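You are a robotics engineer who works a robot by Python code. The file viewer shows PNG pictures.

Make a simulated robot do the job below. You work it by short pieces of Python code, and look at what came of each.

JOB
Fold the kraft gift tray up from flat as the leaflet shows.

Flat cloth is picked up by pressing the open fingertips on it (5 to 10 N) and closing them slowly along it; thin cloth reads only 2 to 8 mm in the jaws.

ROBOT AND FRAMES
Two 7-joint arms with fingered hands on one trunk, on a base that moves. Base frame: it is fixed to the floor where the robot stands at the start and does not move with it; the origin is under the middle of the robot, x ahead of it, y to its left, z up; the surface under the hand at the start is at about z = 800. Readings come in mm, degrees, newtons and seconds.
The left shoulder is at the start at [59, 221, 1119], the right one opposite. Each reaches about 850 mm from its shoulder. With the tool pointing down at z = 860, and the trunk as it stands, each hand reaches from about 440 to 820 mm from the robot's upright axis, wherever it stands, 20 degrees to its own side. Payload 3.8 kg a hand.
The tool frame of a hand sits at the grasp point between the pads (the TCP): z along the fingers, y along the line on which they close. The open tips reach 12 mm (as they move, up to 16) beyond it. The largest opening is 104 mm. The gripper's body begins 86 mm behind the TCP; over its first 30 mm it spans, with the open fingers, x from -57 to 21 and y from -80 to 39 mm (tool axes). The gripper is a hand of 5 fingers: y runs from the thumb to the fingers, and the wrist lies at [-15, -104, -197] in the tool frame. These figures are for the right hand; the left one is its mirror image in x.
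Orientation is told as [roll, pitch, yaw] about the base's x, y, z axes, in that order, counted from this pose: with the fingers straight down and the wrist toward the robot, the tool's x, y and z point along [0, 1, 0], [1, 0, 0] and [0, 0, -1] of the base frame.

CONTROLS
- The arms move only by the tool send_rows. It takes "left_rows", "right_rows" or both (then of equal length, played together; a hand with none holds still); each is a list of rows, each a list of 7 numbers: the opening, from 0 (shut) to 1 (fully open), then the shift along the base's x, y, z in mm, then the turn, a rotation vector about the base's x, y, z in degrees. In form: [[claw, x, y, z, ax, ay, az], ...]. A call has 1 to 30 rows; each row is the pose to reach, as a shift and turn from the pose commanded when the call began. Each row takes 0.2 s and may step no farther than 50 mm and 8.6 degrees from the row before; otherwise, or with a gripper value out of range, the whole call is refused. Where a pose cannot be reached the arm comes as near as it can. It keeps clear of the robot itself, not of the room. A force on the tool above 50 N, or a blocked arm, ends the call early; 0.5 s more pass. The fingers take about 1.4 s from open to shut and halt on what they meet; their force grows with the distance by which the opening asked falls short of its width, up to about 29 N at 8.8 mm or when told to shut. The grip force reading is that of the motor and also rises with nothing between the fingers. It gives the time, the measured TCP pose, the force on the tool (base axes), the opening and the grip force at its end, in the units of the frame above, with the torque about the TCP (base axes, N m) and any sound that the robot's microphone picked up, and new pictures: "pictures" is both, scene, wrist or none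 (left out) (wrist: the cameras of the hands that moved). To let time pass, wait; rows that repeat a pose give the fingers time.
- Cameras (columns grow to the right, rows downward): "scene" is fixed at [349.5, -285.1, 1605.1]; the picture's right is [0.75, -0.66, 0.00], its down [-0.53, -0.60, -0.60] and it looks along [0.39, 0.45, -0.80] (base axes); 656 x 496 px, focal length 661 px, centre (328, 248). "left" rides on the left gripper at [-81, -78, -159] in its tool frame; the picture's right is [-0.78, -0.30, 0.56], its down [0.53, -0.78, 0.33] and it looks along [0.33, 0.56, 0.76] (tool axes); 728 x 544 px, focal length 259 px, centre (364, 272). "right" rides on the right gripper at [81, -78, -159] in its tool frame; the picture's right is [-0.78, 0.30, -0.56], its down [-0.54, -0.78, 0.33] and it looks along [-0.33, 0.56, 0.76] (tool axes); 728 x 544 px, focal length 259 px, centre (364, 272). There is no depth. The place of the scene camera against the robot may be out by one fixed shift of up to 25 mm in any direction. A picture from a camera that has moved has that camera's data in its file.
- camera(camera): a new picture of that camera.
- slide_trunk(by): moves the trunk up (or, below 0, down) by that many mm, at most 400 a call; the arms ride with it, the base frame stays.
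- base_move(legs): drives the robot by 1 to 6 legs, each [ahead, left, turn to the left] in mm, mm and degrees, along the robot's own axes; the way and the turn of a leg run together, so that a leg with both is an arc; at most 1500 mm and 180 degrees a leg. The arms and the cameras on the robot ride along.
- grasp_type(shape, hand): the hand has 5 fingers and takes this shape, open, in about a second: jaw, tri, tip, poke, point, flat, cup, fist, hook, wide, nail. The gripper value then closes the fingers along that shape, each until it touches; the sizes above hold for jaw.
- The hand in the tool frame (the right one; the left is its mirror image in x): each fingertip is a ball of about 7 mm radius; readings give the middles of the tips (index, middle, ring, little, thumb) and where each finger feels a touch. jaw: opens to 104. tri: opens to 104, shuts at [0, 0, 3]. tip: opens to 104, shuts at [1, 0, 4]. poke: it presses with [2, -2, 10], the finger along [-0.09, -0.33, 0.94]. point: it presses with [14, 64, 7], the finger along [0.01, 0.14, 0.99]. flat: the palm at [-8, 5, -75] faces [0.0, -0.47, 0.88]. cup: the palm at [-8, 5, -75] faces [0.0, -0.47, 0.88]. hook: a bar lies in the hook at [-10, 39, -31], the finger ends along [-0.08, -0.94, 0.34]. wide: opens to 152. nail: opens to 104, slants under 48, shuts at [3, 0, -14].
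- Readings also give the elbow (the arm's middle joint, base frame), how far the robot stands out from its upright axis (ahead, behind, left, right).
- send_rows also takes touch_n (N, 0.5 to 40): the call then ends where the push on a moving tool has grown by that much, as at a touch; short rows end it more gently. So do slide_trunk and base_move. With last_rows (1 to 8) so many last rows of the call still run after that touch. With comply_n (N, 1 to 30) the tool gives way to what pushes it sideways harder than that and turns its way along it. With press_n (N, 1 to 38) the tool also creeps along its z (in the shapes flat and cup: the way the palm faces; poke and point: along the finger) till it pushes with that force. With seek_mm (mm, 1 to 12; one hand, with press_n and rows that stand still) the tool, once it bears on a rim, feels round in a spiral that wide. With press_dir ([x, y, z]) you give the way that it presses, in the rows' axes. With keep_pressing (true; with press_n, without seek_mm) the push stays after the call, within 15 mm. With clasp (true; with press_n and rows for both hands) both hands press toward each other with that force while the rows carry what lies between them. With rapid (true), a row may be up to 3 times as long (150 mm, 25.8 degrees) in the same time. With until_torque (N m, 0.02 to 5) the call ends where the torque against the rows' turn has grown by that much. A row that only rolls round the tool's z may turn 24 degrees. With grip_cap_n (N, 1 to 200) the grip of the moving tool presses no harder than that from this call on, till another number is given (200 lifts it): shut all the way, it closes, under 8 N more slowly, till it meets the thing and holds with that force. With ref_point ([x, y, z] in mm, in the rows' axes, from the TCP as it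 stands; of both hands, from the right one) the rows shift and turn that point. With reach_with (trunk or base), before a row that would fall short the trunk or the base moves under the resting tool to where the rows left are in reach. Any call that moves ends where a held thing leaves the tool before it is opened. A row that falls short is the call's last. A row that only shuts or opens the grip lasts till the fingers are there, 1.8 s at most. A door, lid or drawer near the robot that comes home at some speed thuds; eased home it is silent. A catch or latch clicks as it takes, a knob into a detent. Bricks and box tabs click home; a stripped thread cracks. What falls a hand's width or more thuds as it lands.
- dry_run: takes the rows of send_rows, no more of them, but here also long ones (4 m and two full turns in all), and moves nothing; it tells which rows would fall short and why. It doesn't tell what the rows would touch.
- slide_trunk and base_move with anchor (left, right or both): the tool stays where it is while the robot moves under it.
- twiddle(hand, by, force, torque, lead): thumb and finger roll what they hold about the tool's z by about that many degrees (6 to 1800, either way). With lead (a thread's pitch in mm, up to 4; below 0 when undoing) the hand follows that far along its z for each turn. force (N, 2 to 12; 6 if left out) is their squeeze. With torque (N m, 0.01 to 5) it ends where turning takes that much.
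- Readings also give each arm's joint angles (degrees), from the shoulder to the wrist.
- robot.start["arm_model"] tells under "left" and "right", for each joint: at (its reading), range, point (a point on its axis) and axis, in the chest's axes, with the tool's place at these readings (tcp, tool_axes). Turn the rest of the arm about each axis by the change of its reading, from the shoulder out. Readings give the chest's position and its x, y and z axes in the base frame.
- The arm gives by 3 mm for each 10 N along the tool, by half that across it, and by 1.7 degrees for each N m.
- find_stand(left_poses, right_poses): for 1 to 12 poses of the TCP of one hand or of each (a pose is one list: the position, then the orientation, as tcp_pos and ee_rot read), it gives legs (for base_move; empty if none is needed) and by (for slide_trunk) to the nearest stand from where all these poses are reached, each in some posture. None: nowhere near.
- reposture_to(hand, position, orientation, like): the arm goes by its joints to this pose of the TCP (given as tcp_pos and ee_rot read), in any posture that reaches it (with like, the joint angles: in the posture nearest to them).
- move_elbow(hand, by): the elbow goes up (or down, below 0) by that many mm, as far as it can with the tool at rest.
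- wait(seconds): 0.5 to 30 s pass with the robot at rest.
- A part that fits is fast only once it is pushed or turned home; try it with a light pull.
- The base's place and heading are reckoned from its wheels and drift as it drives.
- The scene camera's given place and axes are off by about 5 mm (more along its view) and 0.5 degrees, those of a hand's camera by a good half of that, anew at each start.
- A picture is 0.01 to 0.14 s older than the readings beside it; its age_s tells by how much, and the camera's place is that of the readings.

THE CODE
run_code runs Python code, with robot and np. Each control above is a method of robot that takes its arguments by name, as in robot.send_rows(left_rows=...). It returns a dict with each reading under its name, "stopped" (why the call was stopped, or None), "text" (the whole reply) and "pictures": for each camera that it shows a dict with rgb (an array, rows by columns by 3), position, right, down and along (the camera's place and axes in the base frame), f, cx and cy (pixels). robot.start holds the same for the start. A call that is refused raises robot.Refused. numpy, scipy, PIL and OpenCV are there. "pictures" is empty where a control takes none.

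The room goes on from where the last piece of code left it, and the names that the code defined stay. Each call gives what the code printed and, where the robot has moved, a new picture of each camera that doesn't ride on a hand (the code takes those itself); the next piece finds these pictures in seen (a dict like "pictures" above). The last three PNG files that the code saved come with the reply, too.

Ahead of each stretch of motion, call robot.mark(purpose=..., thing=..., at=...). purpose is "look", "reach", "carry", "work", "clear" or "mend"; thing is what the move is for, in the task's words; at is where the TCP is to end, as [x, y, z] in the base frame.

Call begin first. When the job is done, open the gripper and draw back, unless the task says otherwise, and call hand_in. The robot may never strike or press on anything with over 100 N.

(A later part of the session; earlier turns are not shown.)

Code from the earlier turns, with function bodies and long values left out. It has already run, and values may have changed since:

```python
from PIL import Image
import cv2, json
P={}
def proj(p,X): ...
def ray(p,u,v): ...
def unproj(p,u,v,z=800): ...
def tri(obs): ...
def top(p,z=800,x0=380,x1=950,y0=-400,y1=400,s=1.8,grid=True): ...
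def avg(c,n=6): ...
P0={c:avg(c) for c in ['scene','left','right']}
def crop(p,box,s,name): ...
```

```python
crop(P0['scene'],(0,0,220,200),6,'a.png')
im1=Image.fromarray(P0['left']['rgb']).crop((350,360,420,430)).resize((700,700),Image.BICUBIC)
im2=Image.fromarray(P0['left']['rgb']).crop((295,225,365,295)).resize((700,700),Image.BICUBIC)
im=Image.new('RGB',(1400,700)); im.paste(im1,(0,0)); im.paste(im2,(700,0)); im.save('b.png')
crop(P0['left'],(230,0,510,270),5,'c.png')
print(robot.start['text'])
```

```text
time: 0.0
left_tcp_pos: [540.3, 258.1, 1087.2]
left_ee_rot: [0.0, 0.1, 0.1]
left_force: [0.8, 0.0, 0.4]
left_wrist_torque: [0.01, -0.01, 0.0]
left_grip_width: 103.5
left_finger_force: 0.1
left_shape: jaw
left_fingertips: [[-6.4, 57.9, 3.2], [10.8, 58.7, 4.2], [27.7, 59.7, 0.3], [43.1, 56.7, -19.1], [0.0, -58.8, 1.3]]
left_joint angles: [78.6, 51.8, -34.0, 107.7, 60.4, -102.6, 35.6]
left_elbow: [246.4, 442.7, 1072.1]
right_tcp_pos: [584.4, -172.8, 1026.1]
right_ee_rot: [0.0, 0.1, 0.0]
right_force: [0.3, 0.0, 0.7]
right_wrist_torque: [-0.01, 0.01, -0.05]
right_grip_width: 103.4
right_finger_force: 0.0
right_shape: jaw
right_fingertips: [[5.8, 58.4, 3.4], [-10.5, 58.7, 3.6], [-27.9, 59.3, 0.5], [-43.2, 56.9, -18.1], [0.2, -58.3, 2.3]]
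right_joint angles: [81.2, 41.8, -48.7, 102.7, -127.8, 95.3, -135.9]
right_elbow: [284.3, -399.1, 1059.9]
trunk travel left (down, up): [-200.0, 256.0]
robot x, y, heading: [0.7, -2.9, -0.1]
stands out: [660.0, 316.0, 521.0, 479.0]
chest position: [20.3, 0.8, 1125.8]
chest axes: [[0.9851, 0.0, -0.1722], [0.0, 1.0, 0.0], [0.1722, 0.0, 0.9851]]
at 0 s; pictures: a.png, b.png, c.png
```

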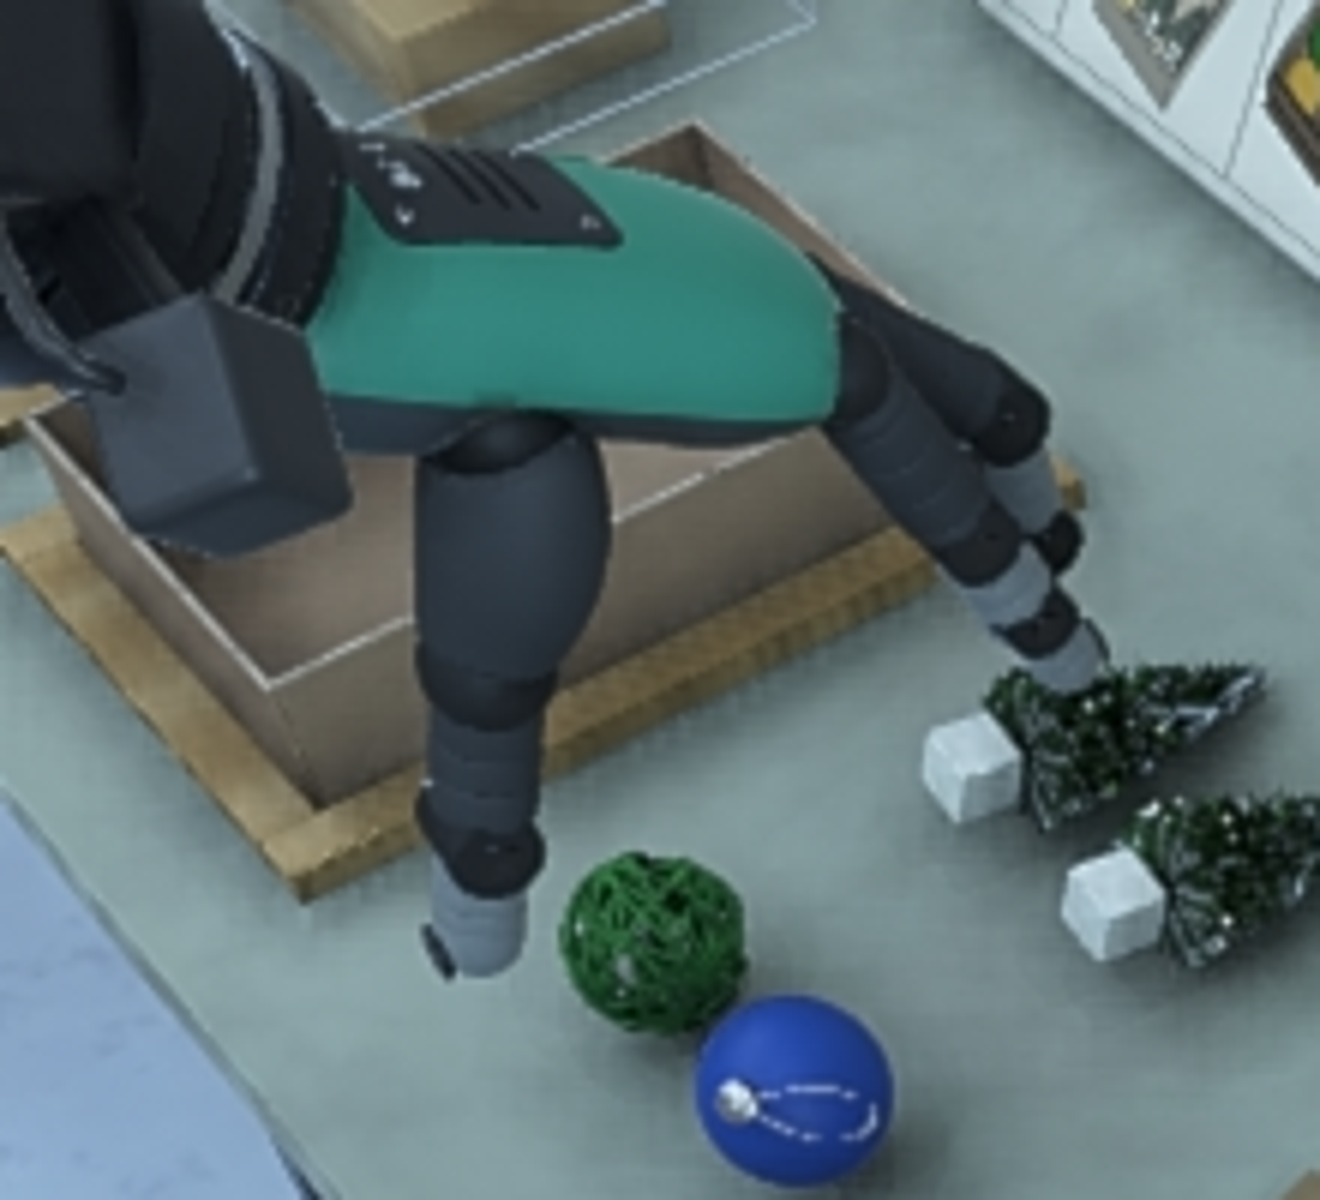

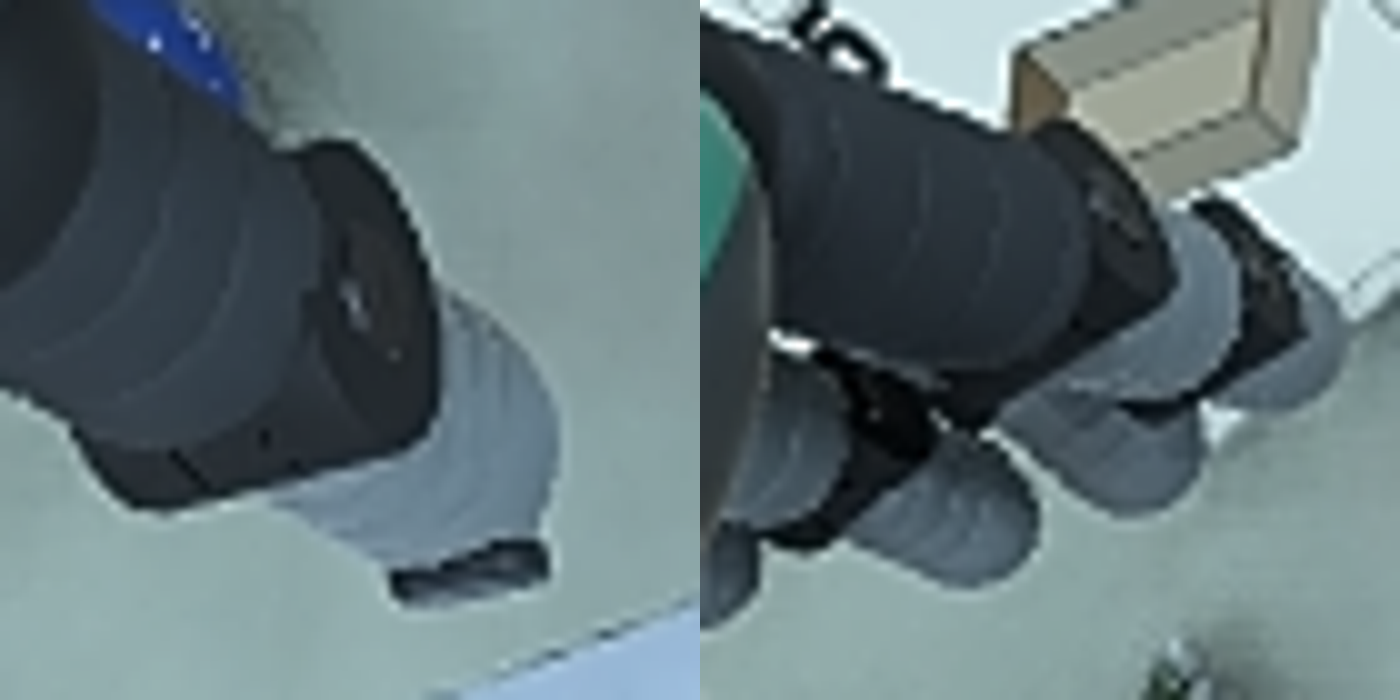

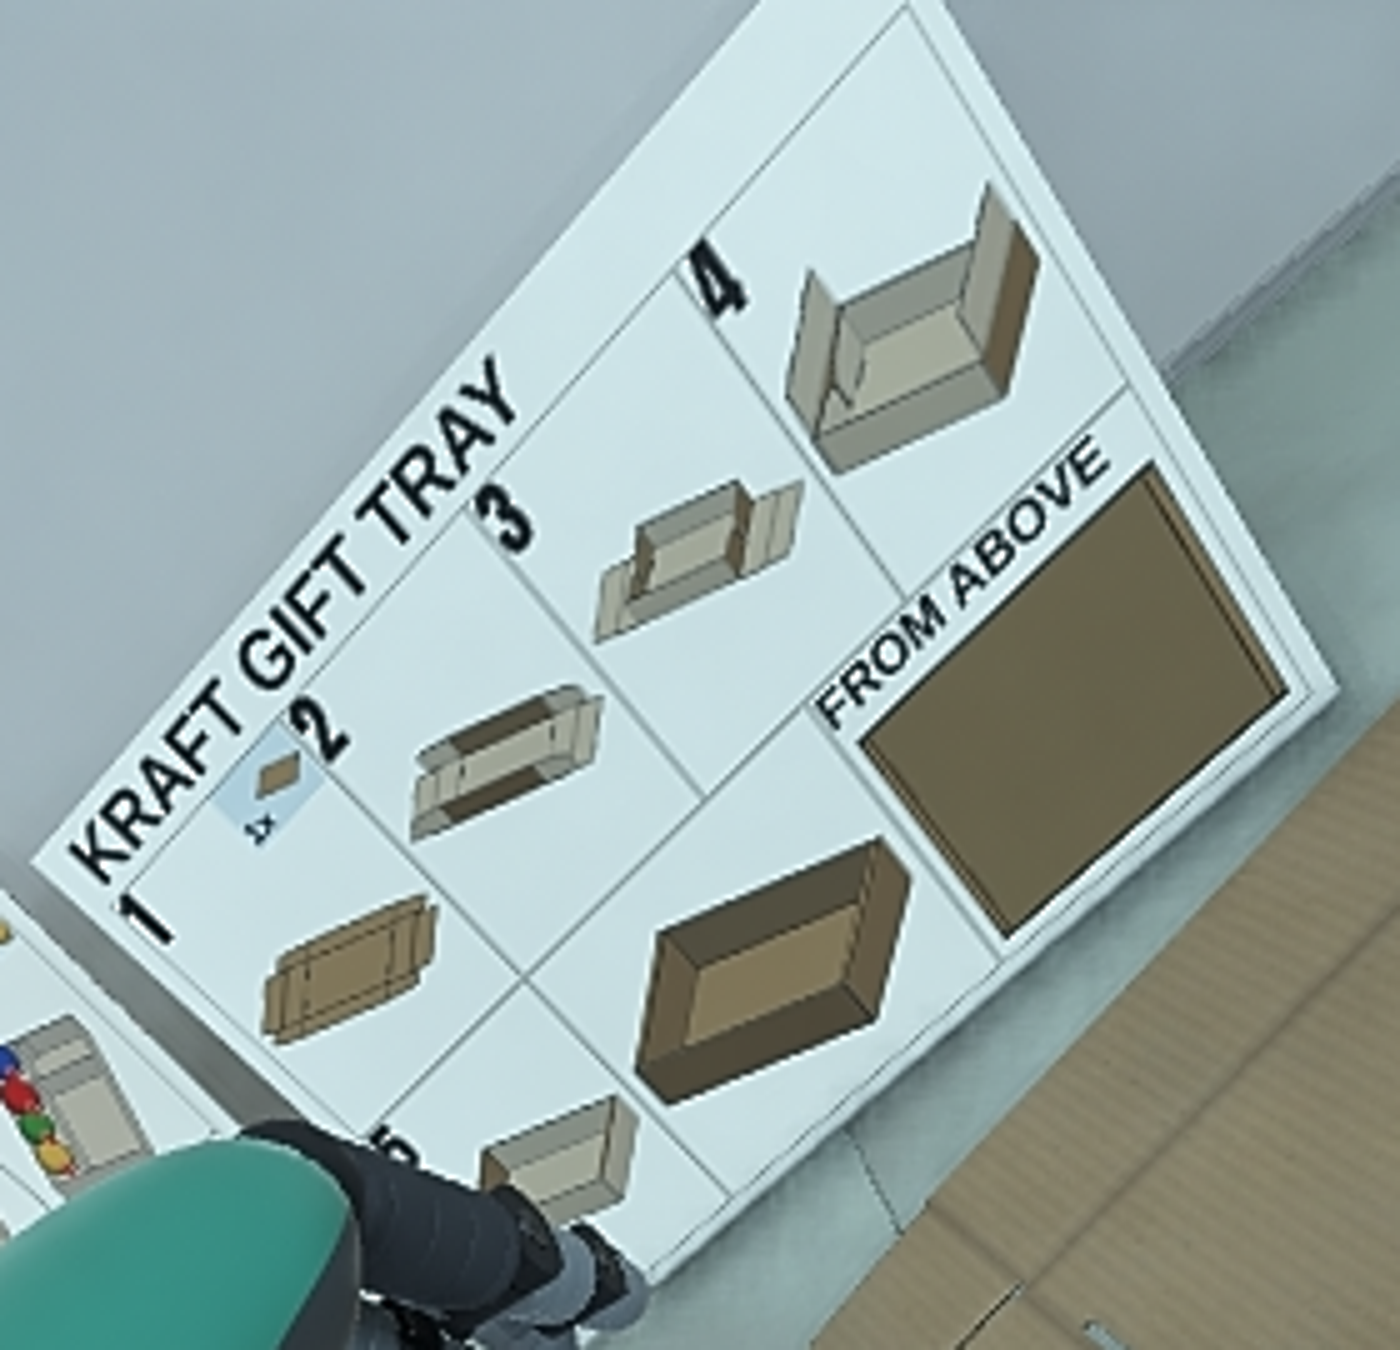

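```python
from scipy.spatial.transform import Rotation as Rot
def bframe(B):
    cx,cy,yaw=B; a=np.radians(yaw)
    return np.array([cx,cy,0.]),np.array([np.cos(a),np.sin(a),0]),np.array([-np.sin(a),np.cos(a),0])
def btop(p,B,z=801.5,v0=-200,v1=200,u0=-300,u1=300,s=2.4,step=20):
    c,ev,eu=bframe(B)
    H=int((v1-v0)*s);W=int((u1-u0)*s)
    vs=v1-np.arange(H)/s; us=u1-np.arange(W)/s
    X=c+vs[:,None,None]*ev+us[None,:,None]*eu+np.array([0,0,z])
    uv=proj(p,X).astype(np.float32)
    uv[((X-np.array(p['position']))@np.array(p['along']))<1]=-10
    im=cv2.remap(np.ascontiguousarray(p['rgb']),uv[...,0],uv[...,1],cv2.INTER_CUBIC)
    for v in range(int(np.ceil(v0/step))*step,v1,step):
        r=int((v1-v)*s); cv2.putText(im,str(v),(2,r+4),0,0.4,(255,0,0),1)
        for u in range(int(np.ceil(u0/step))*step,u1,step):
            cv2.circle(im,(int((u1-u)*s),r),1,(255,0,0),-1)
    for u in range(int(np.ceil(u0/step))*step,u1,step):
        cv2.putText(im,str(u),(int((u1-u)*s)-12,12),0,0.4,(255,0,0),1)
    return im
B0=(658.9,63.9,15.9)
for c in ['left','right']: Image.fromarray(btop(P0[c],B0)).save('t_'+c+'.png')
Image.fromarray(top(P0['scene'],x0=400,x1=1100,y0=100,y1=900,s=1.5)).save('t_scene.png')
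```

```text
at 0 s; pictures: t_left.png, t_right.png, t_scene.png
```

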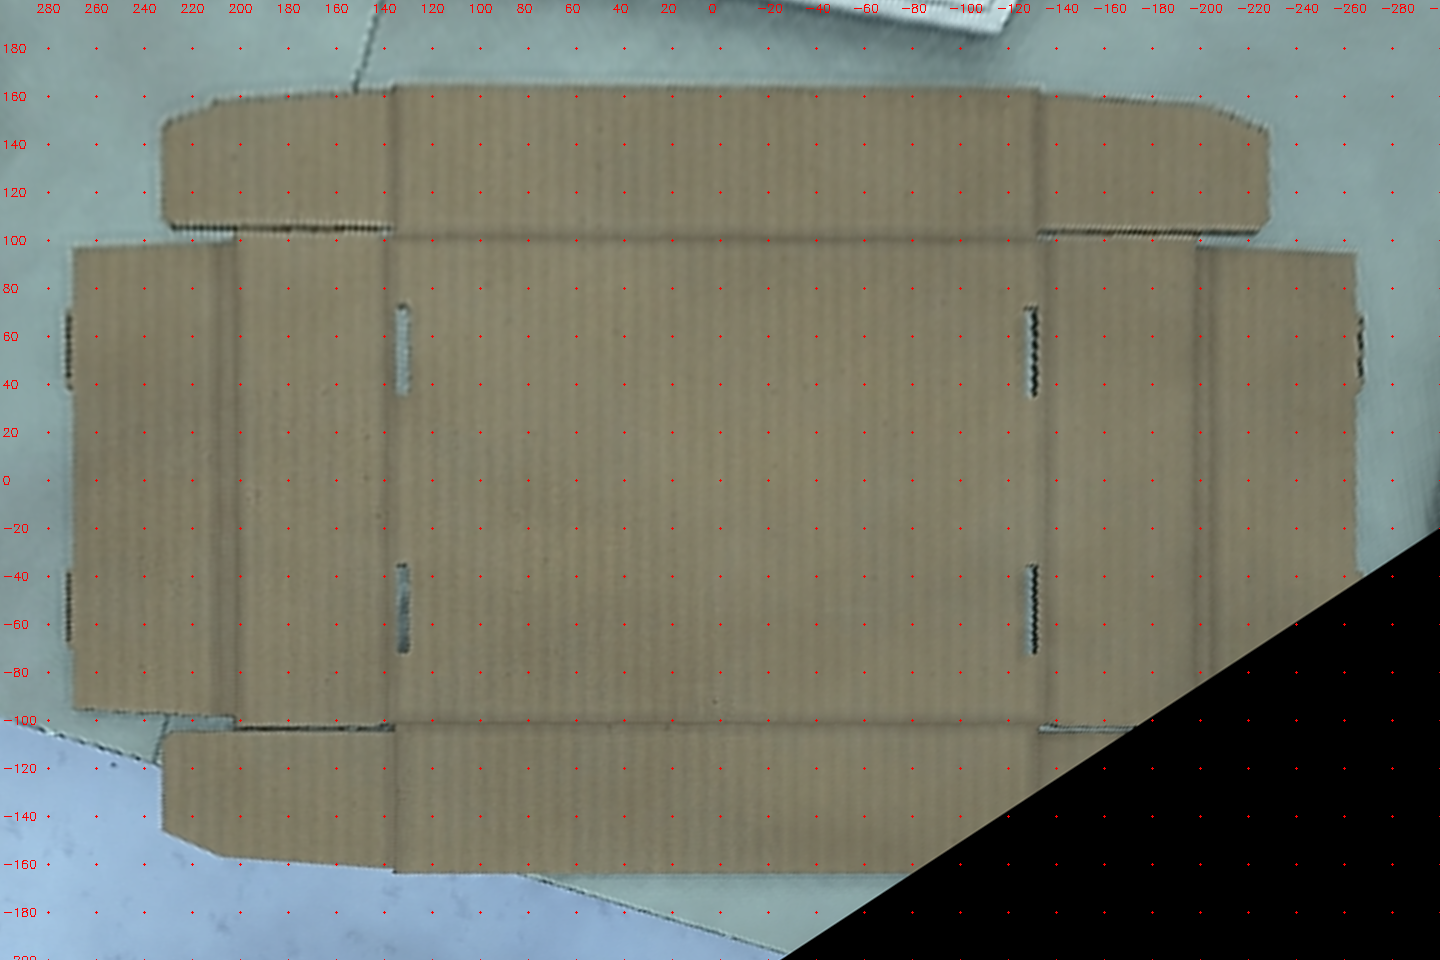

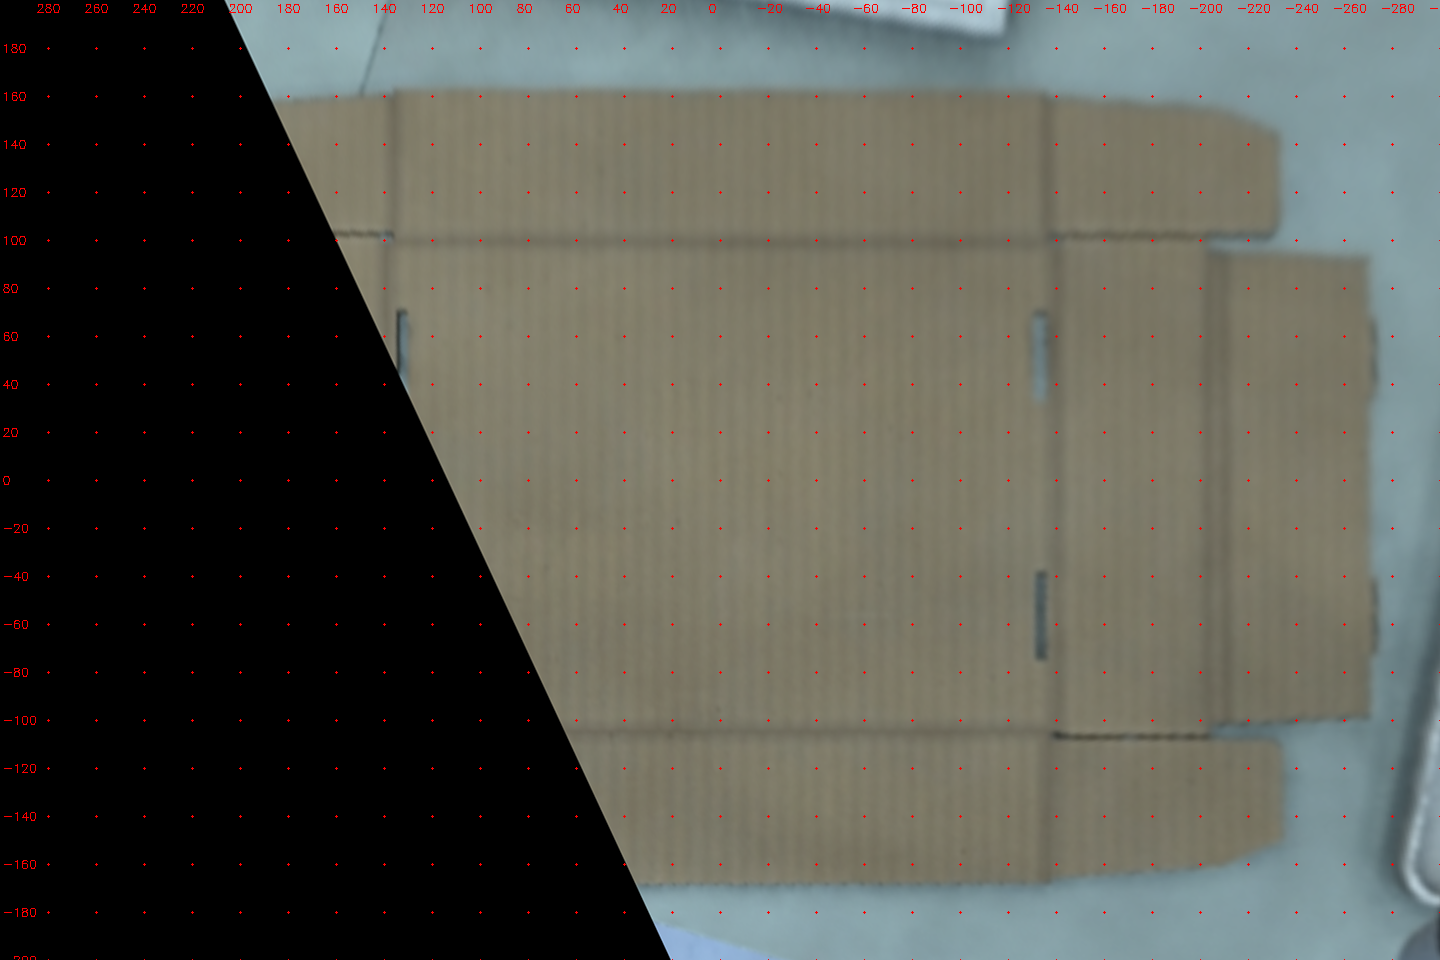

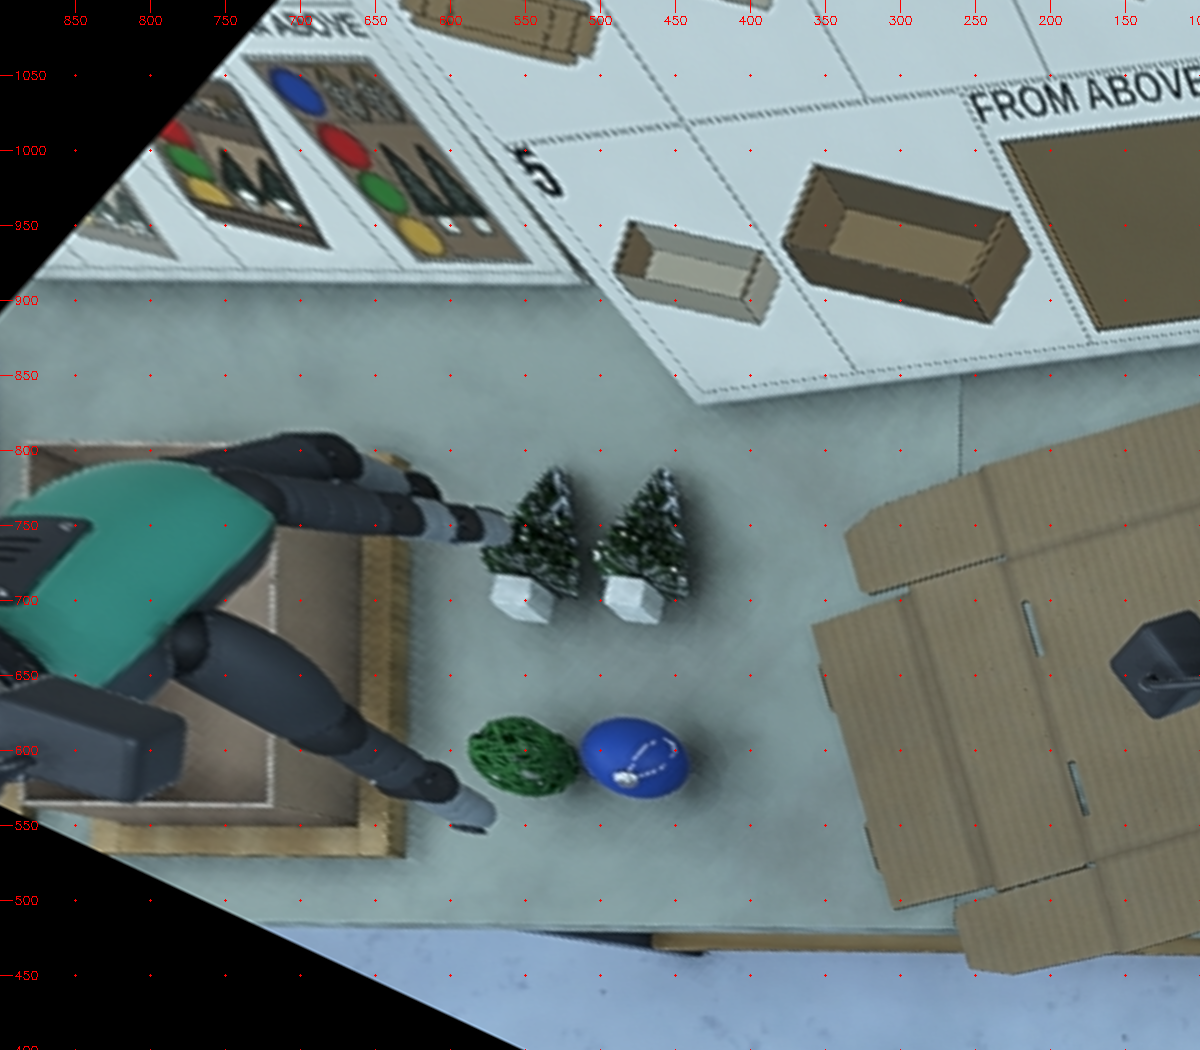

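```python
from scipy.optimize import least_squares
R0=np.array([[0,1,0],[1,0,0],[0,0,-1.]]).T
def Rtool(rpy): return Rot.from_euler('xyz',rpy,degrees=True).as_matrix()@R0
def rpy_of(R): return Rot.from_matrix(R@R0.T).as_euler('xyz',degrees=True)
AM=robot.start['arm_model']
def fk(h,q,chest):
    m=AM[h]; R=np.eye(3); t=np.zeros(3); pts=[]
    for i in range(7):
        a=np.array(m['axis'][i]); a=a/np.linalg.norm(a); p=np.array(m['point'][i])
        pts.append(R@p+t)
        Ri=Rot.from_rotvec(a*np.radians(q[i]-m['at'][i])).as_matrix()
        t=t+R@(p-Ri@p); R=R@Ri
    cp,cR=chest
    return cp+cR@(R@np.array(m['tcp'])+t), cR@R@np.array(m['tool_axes']).T, [cp+cR@p for p in pts]
def chest_of(r): return np.array(r['chest position']),np.array(r['chest axes']).T
def ik(h,pos,R,q0,chest,w=0.02):
    lo,hi=np.array(AM[h]['range']).T
    def f(q):
        p,Rq,_=fk(h,q,chest)
        return np.r_[p-pos,200*Rot.from_matrix(Rq@R.T).as_rotvec(),w*(q-q0)]
    s=least_squares(f,np.clip(q0,lo+3.1,hi-3.1),bounds=(lo+3,hi-3))
    return s.x,np.linalg.norm(s.fun[:3]),np.degrees(np.linalg.norm(s.fun[3:6])/200)
S=robot.start; ch=chest_of(S)
for h in ['left','right']:
    p,R,pts=fk(h,np.array(S[h+'_joint angles']),ch); print(p.round(1),rpy_of(R).round(1),pts[3].round())
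def poses(cx,cy):
    return [('left','near',[cx-155,cy+70,785],[0,-58,2],[0,-50,0]),
     ('left','near end',[cx-60,cy+70,845],[0,-58,2],[0,-50,0]),
     ('left','far',[cx+175,cy+70,810],[0,0,3],[0,0,0]),
     ('left','far tilt',[cx+175,cy+70,810],[0,0,3],[0,30,0]),
     ('right','far',[cx+175,cy-70,810],[0,0,3],[0,0,0]),
     ('right','far tilt',[cx+175,cy-70,810],[0,0,3],[0,30,0]),
     ('left','end tip',[cx,cy+280,810],[0,-30,0],[0,-25,-90]),
     ('left','end tip60',[cx-60,cy+280,810],[0,-30,0],[0,-25,-60]),
     ('right','end tip',[cx,cy-280,810],[0,-30,0],[0,-25,90]),
     ('left','pinch',[cx,cy+135,830],[0,0,0],[0,0,-90]),
     ('right','pinch',[cx,cy-135,830],[0,0,0],[0,0,90]),
     ('right','hold',[cx,cy-60,812],[0,0,0],[0,0,45]),
     ('left','hold',[cx,cy+60,812],[0,0,0],[0,0,-45])]
for cx,cy,dx,dy in [(600,70,0,0),(560,70,0,0),(600,70,60,70)]:
    print(cx,cy,dx,dy)
    for h,n,p,off,rpy in poses(cx,cy):
        R=Rtool(rpy); q,e,er=ik(h,np.array(p)-R@np.array(off),R,np.array(S[h+'_joint angles']),(ch[0]+[dx,dy,0],ch[1]))
        print('  ',h,n,q.round(),round(e,1),round(er,1),fk(h,q,(ch[0]+[dx,dy,0],ch[1]))[2][3].round())
```

```text
[ 540.3  258.6 1087.6] [-0.  -0.  -0.1] [ 249.  441. 1072.]
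[ 584.  -171.4 1028.1] [ 0.1 -0.1  0.1] [ 286. -398. 1063.]
600 70 0 0
   left near [ 41.  58. -81. 129. -50. -74. 102.] 0.0 0.0 [157. 454. 968.]
   left near end [ 44.  52. -64. 122. -35. -62.  89.] 0.0 0.0 [184. 434. 959.]
   left far [ 86.  -1. -53.  12.  42. -47.  15.] 0.9 0.2 [ 346.  193. 1066.]
   left far tilt [ 88.  -1. -49.  11.  45. -64.  11.] 51.8 15.5 [ 349.  195. 1080.]
   right far [  86.  -13.  -62.   11. -142.   45. -148.] 18.1 4.3 [ 333. -129. 1065.]
   right far tilt [  89.  -11.  -61.   11. -127.   60. -156.] 65.1 18.8 [ 339. -141. 1079.]
   left end tip [  78.   28.  -19.   11.   85. -103. -111.] 9.0 2.8 [ 313.  350. 1046.]
   left end tip60 [ 30.  35.   8.  77.  89. -83. -71.] 0.0 0.0 [166. 394. 907.]
   right end tip [ 103.   30. -142.   45. -161.  -74. -117.] 0.0 0.0 [ 323. -349. 1110.]
   left pinch [ 65.  28. -34.  59.  81. -92. -76.] 0.0 0.0 [290. 346. 988.]
   right pinch [ 124.   26. -144.   99. -109.    2. -169.] 33.7 26.8 [ 315. -334. 1210.]
   right hold [  80.   26.  -80.   81. -115.   52. -169.] 0.0 0.0 [ 320. -321. 1029.]
   left hold [ 57.  37. -47.  87.  63. -64. -12.] 0.0 0.0 [255. 379. 966.]
560 70 0 0
   left near [ 40.  60. -86. 134. -55. -79. 102.] 0.0 0.0 [146. 461. 973.]
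   left near end [ 43.  56. -67. 129. -37. -67.  91.] 0.0 0.0 [171. 448. 969.]
   left far [ 74.  16. -55.  51.  36. -61.  30.] 0.0 0.0 [ 325.  278. 1008.]
   left far tilt [ 89.  -1. -52.  11.  48. -69.  11.] 32.5 10.0 [ 349.  194. 1081.]
   right far [  83.   -7.  -64.   27. -144.   56. -142.] 0.1 0.0 [ 337. -161. 1046.]
   right far tilt [  89.  -12.  -59.   11. -129.   65. -157.] 45.5 13.7 [ 338. -137. 1080.]
   left end tip [  62.   33.  -13.   36.   91. -107. -100.] 0.0 0.0 [272. 377. 988.]
   left end tip60 [ 21.  32.  17.  87.  87. -86. -69.] 0.0 0.0 [133. 385. 887.]
   right end tip [ 108.   37. -144.   61. -161.  -68. -122.] 3.9 2.4 [ 304. -382. 1131.]
   left pinch [ 57.  35. -33.  74.  84. -92. -69.] 0.0 0.0 [258. 377. 969.]
   right pinch [ 127.   29. -144.  105. -109.    4. -169.] 31.0 23.8 [ 306. -345. 1217.]
   right hold [  65.   27.  -64.   92. -128.   62. -168.] 0.0 0.0 [ 290. -329.  974.]
   left hold [ 53.  43. -47.  98.  62. -63.  -6.] 0.0 0.0 [231. 404. 966.]
600 70 60 70
   left near [ 47.  45. -96. 131. -54. -91.  96.] 0.0 0.0 [253. 479. 936.]
   left near end [ 50.  44. -78. 127. -39. -79.  88.] 0.0 0.0 [274. 473. 948.]
   left far [ 74.  11. -58.  55.  32. -64.  39.] 0.0 0.0 [ 387.  323. 1004.]
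   left far tilt [ 89.  -7. -53.  11.  48. -70.  17.] 28.1 8.7 [ 404.  233. 1081.]
   right far [  76.   12.  -63.   55. -145.   63. -139.] 0.0 0.0 [ 390. -188. 1012.]
   right far tilt [  89.   -7.  -55.   11. -131.   70. -163.] 28.0 8.7 [ 404.  -92. 1081.]
   left end tip [  46.   32.  -10.   62.   95. -100.  -86.] 0.0 0.0 [291. 444. 936.]
   left end tip60 [ 13.  30.  13. 101.  85. -79. -61.] 0.0 0.0 [163. 442. 871.]
   right end tip [ 104.   41. -144.   52. -161.  -80. -124.] 10.7 5.6 [ 351. -331. 1111.]
   left pinch [ 56.  33. -37.  83.  82. -87. -59.] 0.0 0.0 [319. 435. 959.]
   right pinch [ 127.   42. -144.  112. -117.   10. -169.] 37.7 26.4 [ 335. -331. 1202.]
   right hold [  67.   42.  -68.  102. -120.   57. -169.] 0.0 0.0 [ 323. -325. 1000.]
   left hold [ 56.  37. -54. 102.  54. -65.   6.] 0.0 0.0 [310. 448. 959.]
at 0 s; pictures: none, as the robot has not moved
```

```python
from scipy.spatial.transform import Slerp
from scipy.interpolate import PchipInterpolator
ST={'r':robot.start}
def upd(r):
    if 'left_tcp_pos' in r or 'right_tcp_pos' in r:
        d=dict(ST['r']); d.update(r); ST['r']=d
    return r
def pose(h): r=ST['r']; return np.array(r[h+'_tcp_pos'],float),Rtool(r[h+'_ee_rot'])
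def tips(h):
    p,R=pose(h); return p+np.array(ST['r'][h+'_fingertips'])@R.T
def show(r,hs=('left','right')):
    print('t',r.get('time'),'stopped:',r.get('stopped'))
    for h in hs:
        if h+'_tcp_pos' in r:
            print(' ',h,r[h+'_tcp_pos'],r[h+'_ee_rot'],'F',r[h+'_force'],'T',r[h+'_wrist_torque'],'w',r[h+'_grip_width'],'gf',r[h+'_finger_force'],'q',r[h+'_joint angles'])
    known=('tcp_pos','ee_rot','_force:','wrist_torque','grip_width','_shape','fingertips:','joint angles','elbow','time:','trunk travel','robot x','stands out','chest ')
    for l in r['text'].split('\n'):
        if l.strip() and not any(k in l for k in known): print('  |',l)
def BP(B,u,v,z):
    c,ev,eu=bframe(B); return c+u*eu+v*ev+np.array([0,0,z])
def torows(h,seq,base=None):
    p0,R0_=base if base is not None else pose(h)
    return [[float(np.clip(c,0,1))]+[float(x) for x in (np.array(p)-p0)]+[float(x) for x in Rot.from_matrix(R@R0_.T).as_rotvec(degrees=True)] for c,p,R in seq]
def path(h,wps,n=None,step=35,astep=7,c0=None,start=None,ease=True):
    """smooth path from the present pose through wps [(claw,pos,R)]"""
    p0,Rs=start if start is not None else pose(h)
    if c0 is None: c0=wps[0][0]
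    W=[(c0,p0,Rs)]+[(c,np.array(p,float),R) for c,p,R in wps]
    d=[max(np.linalg.norm(W[i+1][1]-W[i][1])/step,Rot.from_matrix(W[i+1][2]@W[i][2].T).magnitude()*57.3/astep,1e-3) for i in range(len(W)-1)]
    t=np.r_[0,np.cumsum(d)]
    fp=PchipInterpolator(t,[w[1] for w in W]) if len(W)>2 else (lambda s: W[0][1]+(W[1][1]-W[0][1])*s/t[-1])
    sl=Slerp(t,Rot.from_matrix([w[2] for w in W]))
    def make(n):
        s=np.arange(1,n+1)/n
        if ease: s=0.55*s+0.45*(0.5-0.5*np.cos(np.pi*s))
        return [(float(np.interp(x,t,[w[0] for w in W])),np.array(fp(x)),sl(min(x,t[-1])).as_matrix()) for x in s*t[-1]]
    if n is not None: return make(n)
    n=max(1,int(np.ceil(t[-1])))
    while True:
        seq=make(n); A=[W[0]]+seq
        if all(np.linalg.norm(A[i+1][1]-A[i][1])<48 and Rot.from_matrix(A[i+1][2]@A[i][2].T).magnitude()*57.3<8.3 for i in range(n)): return seq
        n+=1
def send(left=None,right=None,bl=None,br=None,quiet=False,**kw):
    a={}
    if left is not None: a['left_rows']=torows('left',left,bl)
    if right is not None: a['right_rows']=torows('right',right,br)
    r=upd(robot.send_rows(**a,**kw))
    if not quiet: show(r)
    return r
def dry(left=None,right=None):
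    a={}
    if left is not None: a['left_rows']=torows('left',left)
    if right is not None: a['right_rows']=torows('right',right)
    r=robot.dry_run(**a); print(r['text']); return r
qR=np.array(S['right_joint angles'])
qflip=qR+[0,0,0,0,180,0,180]; qflip[5]*=-1
pR=BP(B0,-85,0,880); RR=Rtool([0,0,70])
q1,e,er=ik('right',pR,RR,qflip,ch); print(pR,q1.round(),e,er)
for s in np.linspace(0,1,11):
    p,R,pts=fk('right',qR+(q1-qR)*s,ch); print(round(s,1),p.round(),'cam',(p+R@[81,-78,-159]).round(),'wrist',pts[5].round())
B1=(556,50,-0.9)
for nm,h,p,off,rpy in [('near','left',BP(B1,90,-158,783),[0,-58,2],[0,-45,-15]),('far','left',BP(B1,70,172,810),[0,30,-5],[0,8,0]),('hold','right',BP(B1,-85,0,812),[0,0,0],[0,0,54]),('pinch','right',BP(B1,0-135,0,830),[0,0,0],[0,0,89]),('pinch','left',BP(B1,135,0,830),[0,0,0],[0,0,-91]),
   ('roll','left',BP(B1,150,0,845),[0,-37,2],[0,-50,-91]),('roll','right',BP(B1,-150,0,845),[0,-37,2],[0,-50,89])]:
    R=Rtool(rpy); q,e,er=ik(h,p-R@np.array(off),R,qflip if h=='right' else np.array(S['left_joint angles']),ch); pts=fk(h,q,ch)[2]
    print(nm,h,q.round(),round(e,1),round(er,1),'elbow',pts[3].round(),'wrist',pts[5].round())
    fs=robot.find_stand(**{h+'_poses':[[float(x) for x in np.r_[p-R@np.array(off),rpy]]]}); print('   ',fs.get('legs'),fs.get('by'))
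```

```text
[682.18653359 -17.84801131 880.        ] [ 83.   3. -43.  34.  71. -74. -52.] 0.050099128536429935 0.015320541658419803
0.0 [ 584. -171. 1028.] cam [ 506.  -91. 1187.] wrist [ 479. -187. 1225.]
0.1 [ 586.  -66. 1050.] cam [ 522.  -82. 1234.] wrist [ 507. -186. 1222.]
0.2 [ 586.   10. 1120.] cam [ 554. -101. 1277.] wrist [ 533. -185. 1216.]
0.3 [ 608.   35. 1213.] cam [ 602. -142. 1295.] wrist [ 558. -183. 1207.]
0.4 [ 663.    7. 1289.] cam [ 654. -187. 1272.] wrist [ 580. -179. 1195.]
0.5 [ 741.  -56. 1310.] cam [ 693. -217. 1211.] wrist [ 601. -173. 1181.]
0.6 [ 816. -119. 1259.] cam [ 706. -217. 1131.] wrist [ 619. -166. 1164.]
0.7 [ 858. -152. 1150.] cam [ 689. -187. 1059.] wrist [ 634. -157. 1145.]
0.8 [ 846. -139. 1023.] cam [ 651. -140. 1018.] wrist [ 646. -146. 1124.]
0.9 [780. -86. 923.] cam [ 609.  -94. 1014.] wrist [ 655. -134. 1101.]
1.0 [682. -18. 880.] cam [ 579.  -63. 1039.] wrist [ 660. -121. 1077.]
near left [ 34.  70. -76. 136. -53. -55. 105.] 0.0 0.0 elbow [ 117.  487. 1007.] wrist [236. 202. 891.]
    [] 0.0
far left [ 74.  15. -56.  54.  39. -70.  32.] 0.0 0.0 elbow [ 326.  274. 1008.] wrist [ 623.  132. 1019.]
    [[75.0, -75.0, 0.0]] 0.0
hold right [ 62.  33. -58.  94.  62. -62.  -5.] 0.0 0.0 elbow [ 273. -358.  972.] wrist [ 505. -128. 1009.]
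    [] 0.0
pinch right [ 61.  28. -44.  79.  82. -83. -55.] 0.0 0.0 elbow [ 280. -340.  967.] wrist [ 567. -190. 1027.]
    [] -100.0
pinch left [ 57.  34. -34.  75.  83. -91. -68.] 0.0 0.0 elbow [262. 371. 967.] wrist [ 575.  289. 1027.]
    [] -100.0
roll left [  49.   19.    2.   53.  101. -104.  -86.] 0.0 0.0 elbow [257. 318. 924.] wrist [577. 396. 922.]
    [] -200.0
roll right [ 42.  13.  -4.  68. 100. -91. -80.] 0.0 0.0 elbow [ 237. -283.  894.] wrist [ 565. -296.  921.]
    [] -100.0
at 0 s; pictures: scene
```

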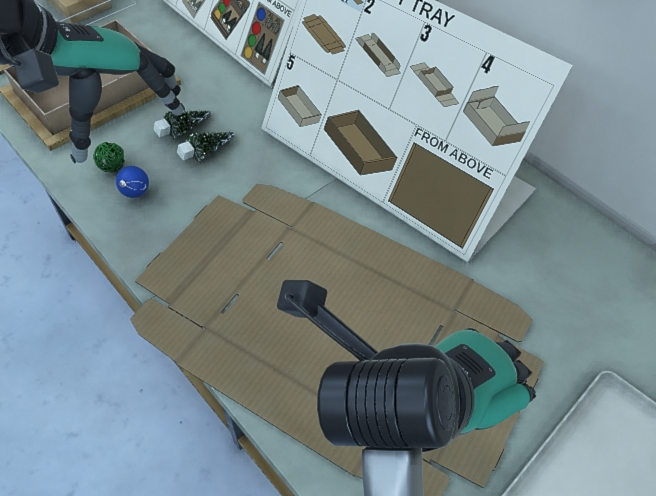

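```python
pR=BP(B0,-85,-5,900); RR=Rtool([0,0,64])
q1,e,er=ik('right',pR,RR,qflip,ch); print(pR,q1.round(),e,er)
robot.mark(purpose='reach',thing='kraft gift tray blank',at=[float(x) for x in BP(B0,-85,-5,812)])
try:
    r=upd(robot.reposture_to(hand='right',position=[float(x) for x in pR],orientation=[0,0,64],like=[float(x) for x in q1])); print(r['text'])
except robot.Refused as e: print('refused',e)
```

```text
[677.37782704 -19.21780741 900.        ] [ 81.   8. -46.  46.  70. -74. -39.] 0.02835474042327384 0.00891633860575193
time: 5.9
left_tcp_pos: [540.2, 258.0, 1087.1]
left_ee_rot: [0.0, 0.1, 0.1]
left_force: [-0.6, -0.5, 1.1]
left_wrist_torque: [0.01, -0.05, -0.01]
left_grip_width: 103.5
left_finger_force: 0.0
left_shape: jaw
left_fingertips: [[-6.4, 57.9, 3.2], [10.8, 58.7, 4.2], [27.7, 59.7, 0.3], [43.1, 56.7, -19.1], [0.0, -58.8, 1.3]]
left_joint angles: [78.7, 51.8, -34.0, 107.7, 60.4, -102.8, 35.7]
left_elbow: [248.4, 439.2, 1073.0]
right_tcp_pos: [677.3, -20.8, 899.0]
right_ee_rot: [-0.1, 0.0, 64.3]
right_force: [-0.1, 0.0, 0.9]
right_wrist_torque: [0.02, -0.01, -0.04]
right_grip_width: 103.8
right_finger_force: 0.1
right_shape: jaw
right_fingertips: [[5.8, 58.4, 3.4], [-10.5, 58.7, 3.6], [-27.3, 60.2, 0.4], [-43.2, 56.9, -18.1], [0.2, -58.3, 2.3]]
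right_joint angles: [81.5, 8.0, -47.2, 45.5, 71.1, -73.4, -39.6]
right_elbow: [345.1, -239.1, 1045.9]
trunk travel left (down, up): [-200.0, 256.0]
robot x, y, heading: [0.7, -2.9, -0.1]
stands out: [751.0, 316.0, 520.0, 318.0]
chest position: [20.5, 0.9, 1125.3]
chest axes: [[0.9849, 0.0, -0.1728], [0.0, 1.0, -0.0001], [0.1728, 0.0001, 0.9849]]
at 6 s; pictures: scene
```

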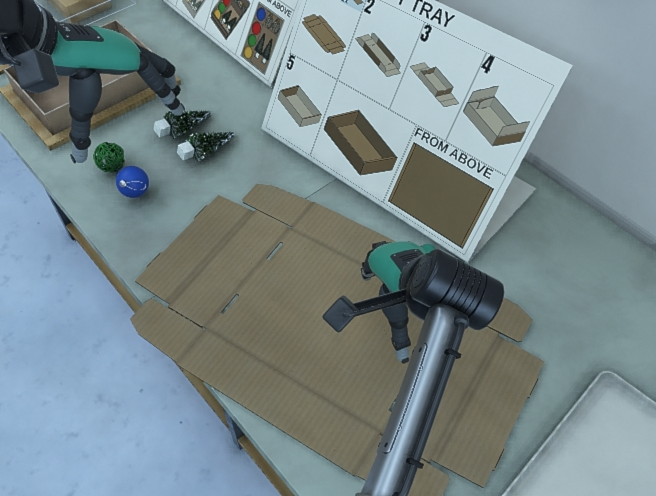

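```python
P1={c:avg(c,3) for c in ['scene','right']}; S1=dict(ST['r'])
pl=BP(B0,100,0,826); Rl=Rtool([0,0,1]); pr=BP(B0,-85,-5,826); Rr=Rtool([0,0,64])
L=path('left',[(1,pl+[-15,15,90],Rl),(1,pl,Rl)],c0=1,step=32)
Rw=path('right',[(0.25,pr,Rr)],n=len(L),c0=1)
print(len(L)); dry(L,Rw)
robot.mark(purpose='reach',thing='kraft gift tray blank',at=[float(x) for x in BP(B0,100,0,812)])
r=send(L,Rw,pictures='both')
P2=r['pictures']; S2=dict(ST['r'])
print(r['left_fingertips'],r['right_fingertips'])
for c in ['left','right']: Image.fromarray(P2[c]['rgb']).resize((1092,816),Image.BICUBIC).save(c+'.png')
```

```text
10
every row is in reach
left fingertips at the last pose, as now bent (base frame): [[689.0, 155.0, 824.0], [690.0, 172.0, 823.0], [691.0, 189.0, 827.0], [688.0, 204.0, 846.0], [572.0, 159.0, 825.0]]
right fingertips at the last pose, as now bent (base frame): [[698.0, 37.0, 824.0], [713.0, 30.0, 823.0], [729.0, 24.0, 827.0], [741.0, 14.0, 846.0], [651.0, -71.0, 825.0]]
t 8.5 stopped: None
  left [630.5, 159.8, 825.8] [0.1, -0.1, 1.0] F [-0.3, 0.8, -0.5] T [0.01, -0.01, 0.02] w 103.5 gf 0.0 q [60.8, 35.2, -52.3, 90.6, 33.2, -73.6, 43.8]
  right [679.2, -17.2, 826.4] [-0.2, 0.0, 63.7] F [-0.5, -0.9, 0.0] T [0.0, 0.01, 0.0] w 25.9 gf 0.0 q [76.1, 5.9, -47.4, 40.4, 69.7, -66.5, -44.8]
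  | left joints allow a turn about the tool's z of: [100.0, -100.0]
  | right joints allow a turn about the tool's z of: [120.0, -10.0]
[[-6.4, 57.9, 3.2], [10.8, 58.7, 4.2], [27.7, 59.7, 0.3], [43.1, 56.7, -19.1], [0.0, -58.8, 1.3]] [[5.7, 18.1, 4.4], [-11.2, 20.4, 3.4], [-27.6, 19.7, -0.6], [-43.8, 23.1, -12.1], [1.1, -17.9, 1.7]]
at 8 s; pictures: scene, left.png, right.png
```

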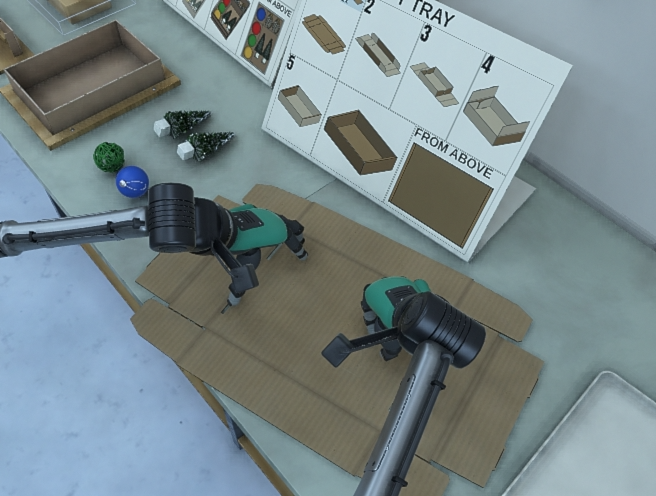

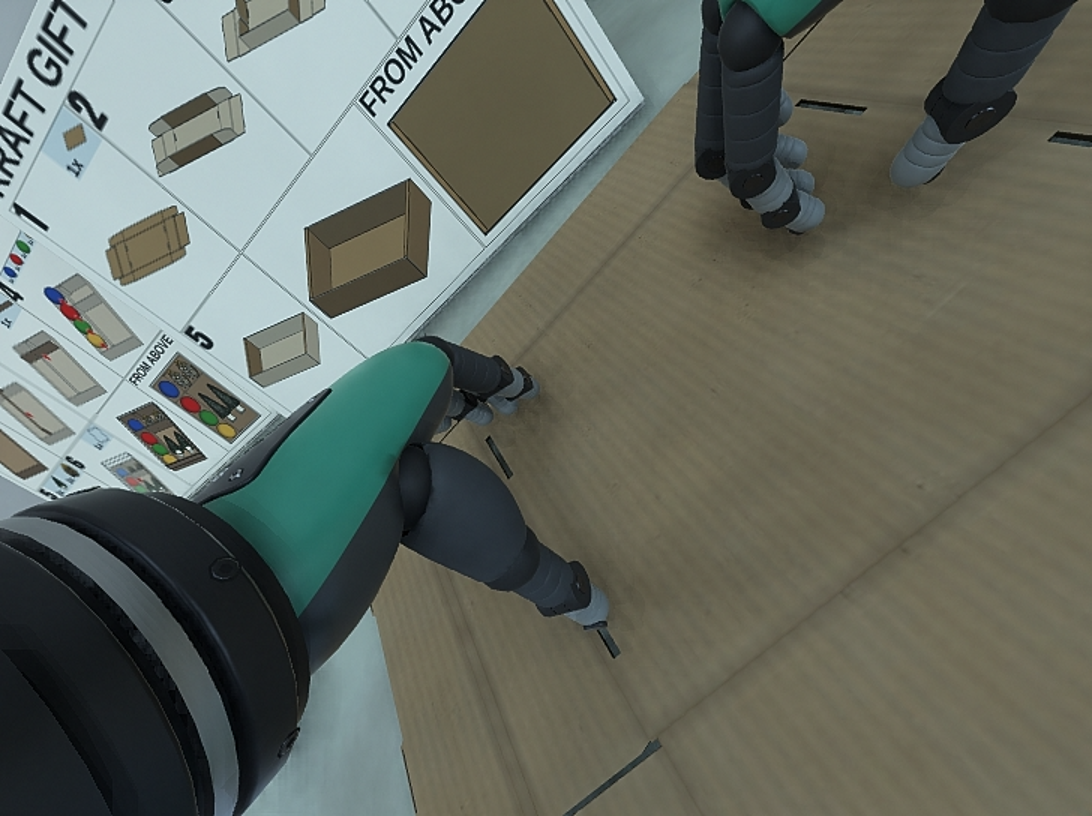

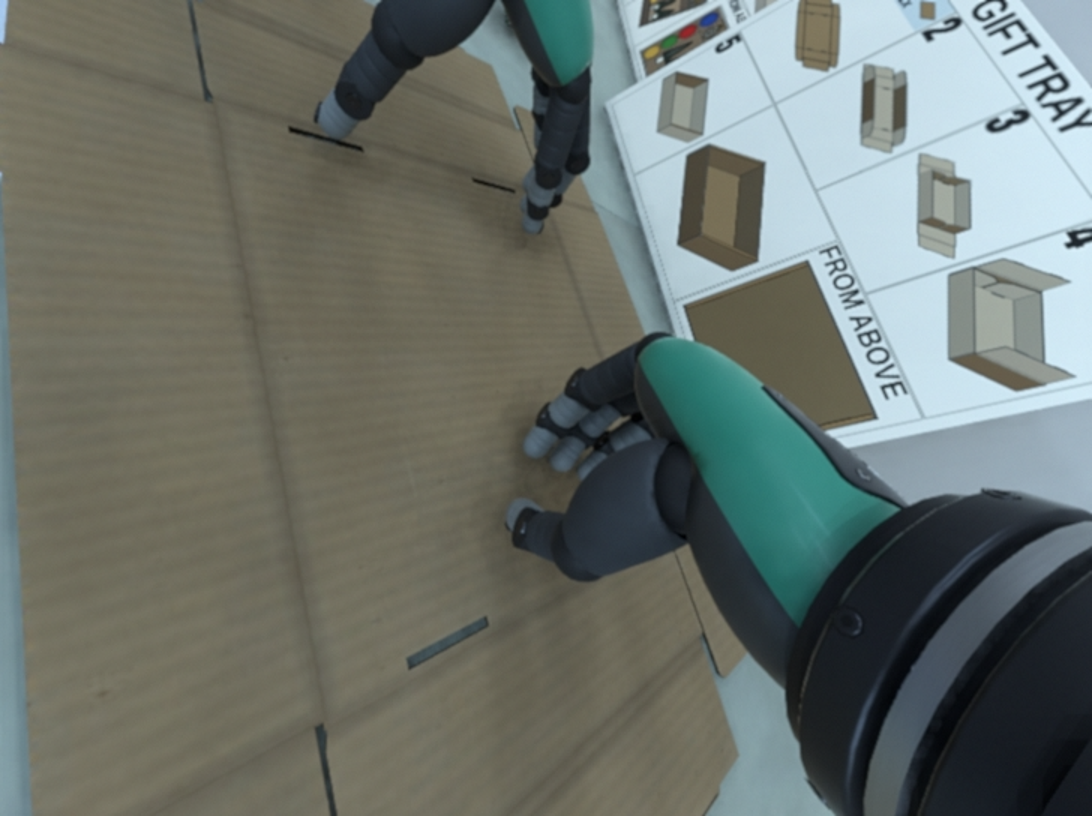

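```python
P2={c:avg(c,5) for c in ['scene','left','right']}
def sideview(p,h,st,xplane,y0=-130,y1=100,z0=-130,z1=25,s=6):
    pos=np.array(st[h+'_tcp_pos']);R=Rtool(st[h+'_ee_rot'])
    ys=y0+np.arange(int((y1-y0)*s))/s; zs=z0+np.arange(int((z1-z0)*s))/s
    X=pos+xplane*R[:,0]+ys[None,:,None]*R[:,1]+zs[:,None,None]*R[:,2]
    uv=proj(p,X).astype(np.float32)
    im=cv2.remap(np.ascontiguousarray(p['rgb']),uv[...,0],uv[...,1],cv2.INTER_CUBIC)
    im=np.clip(255*(im/255.)**0.7,0,255).astype(np.uint8)
    for z in range(z0,z1,10):
        cv2.putText(im,str(z),(2,int((z-z0)*s)+4),0,0.4,(255,0,0),1)
        for y in range(y0,y1,10): cv2.circle(im,(int((y-y0)*s),int((z-z0)*s)),1,(255,0,0),-1)
    for y in range(y0,y1,10): cv2.putText(im,str(y),(int((y-y0)*s)-10,12),0,0.4,(255,0,0),1)
    for t in st[h+'_fingertips']:
        if abs(t[0]-xplane)<7: cv2.circle(im,(int((t[1]-y0)*s),int((t[2]-z0)*s)),int(7*s),(255,255,0),1)
    return im
Image.fromarray(sideview(P2['right'],'left',S2,-3)).save('a.png')
Image.fromarray(sideview(P2['left'],'right',S2,4)).save('b.png')
crop(P2['left'],(480,80,660,180),8,'c.png')
```

```text
at 8 s; pictures: a.png, b.png, c.png
```

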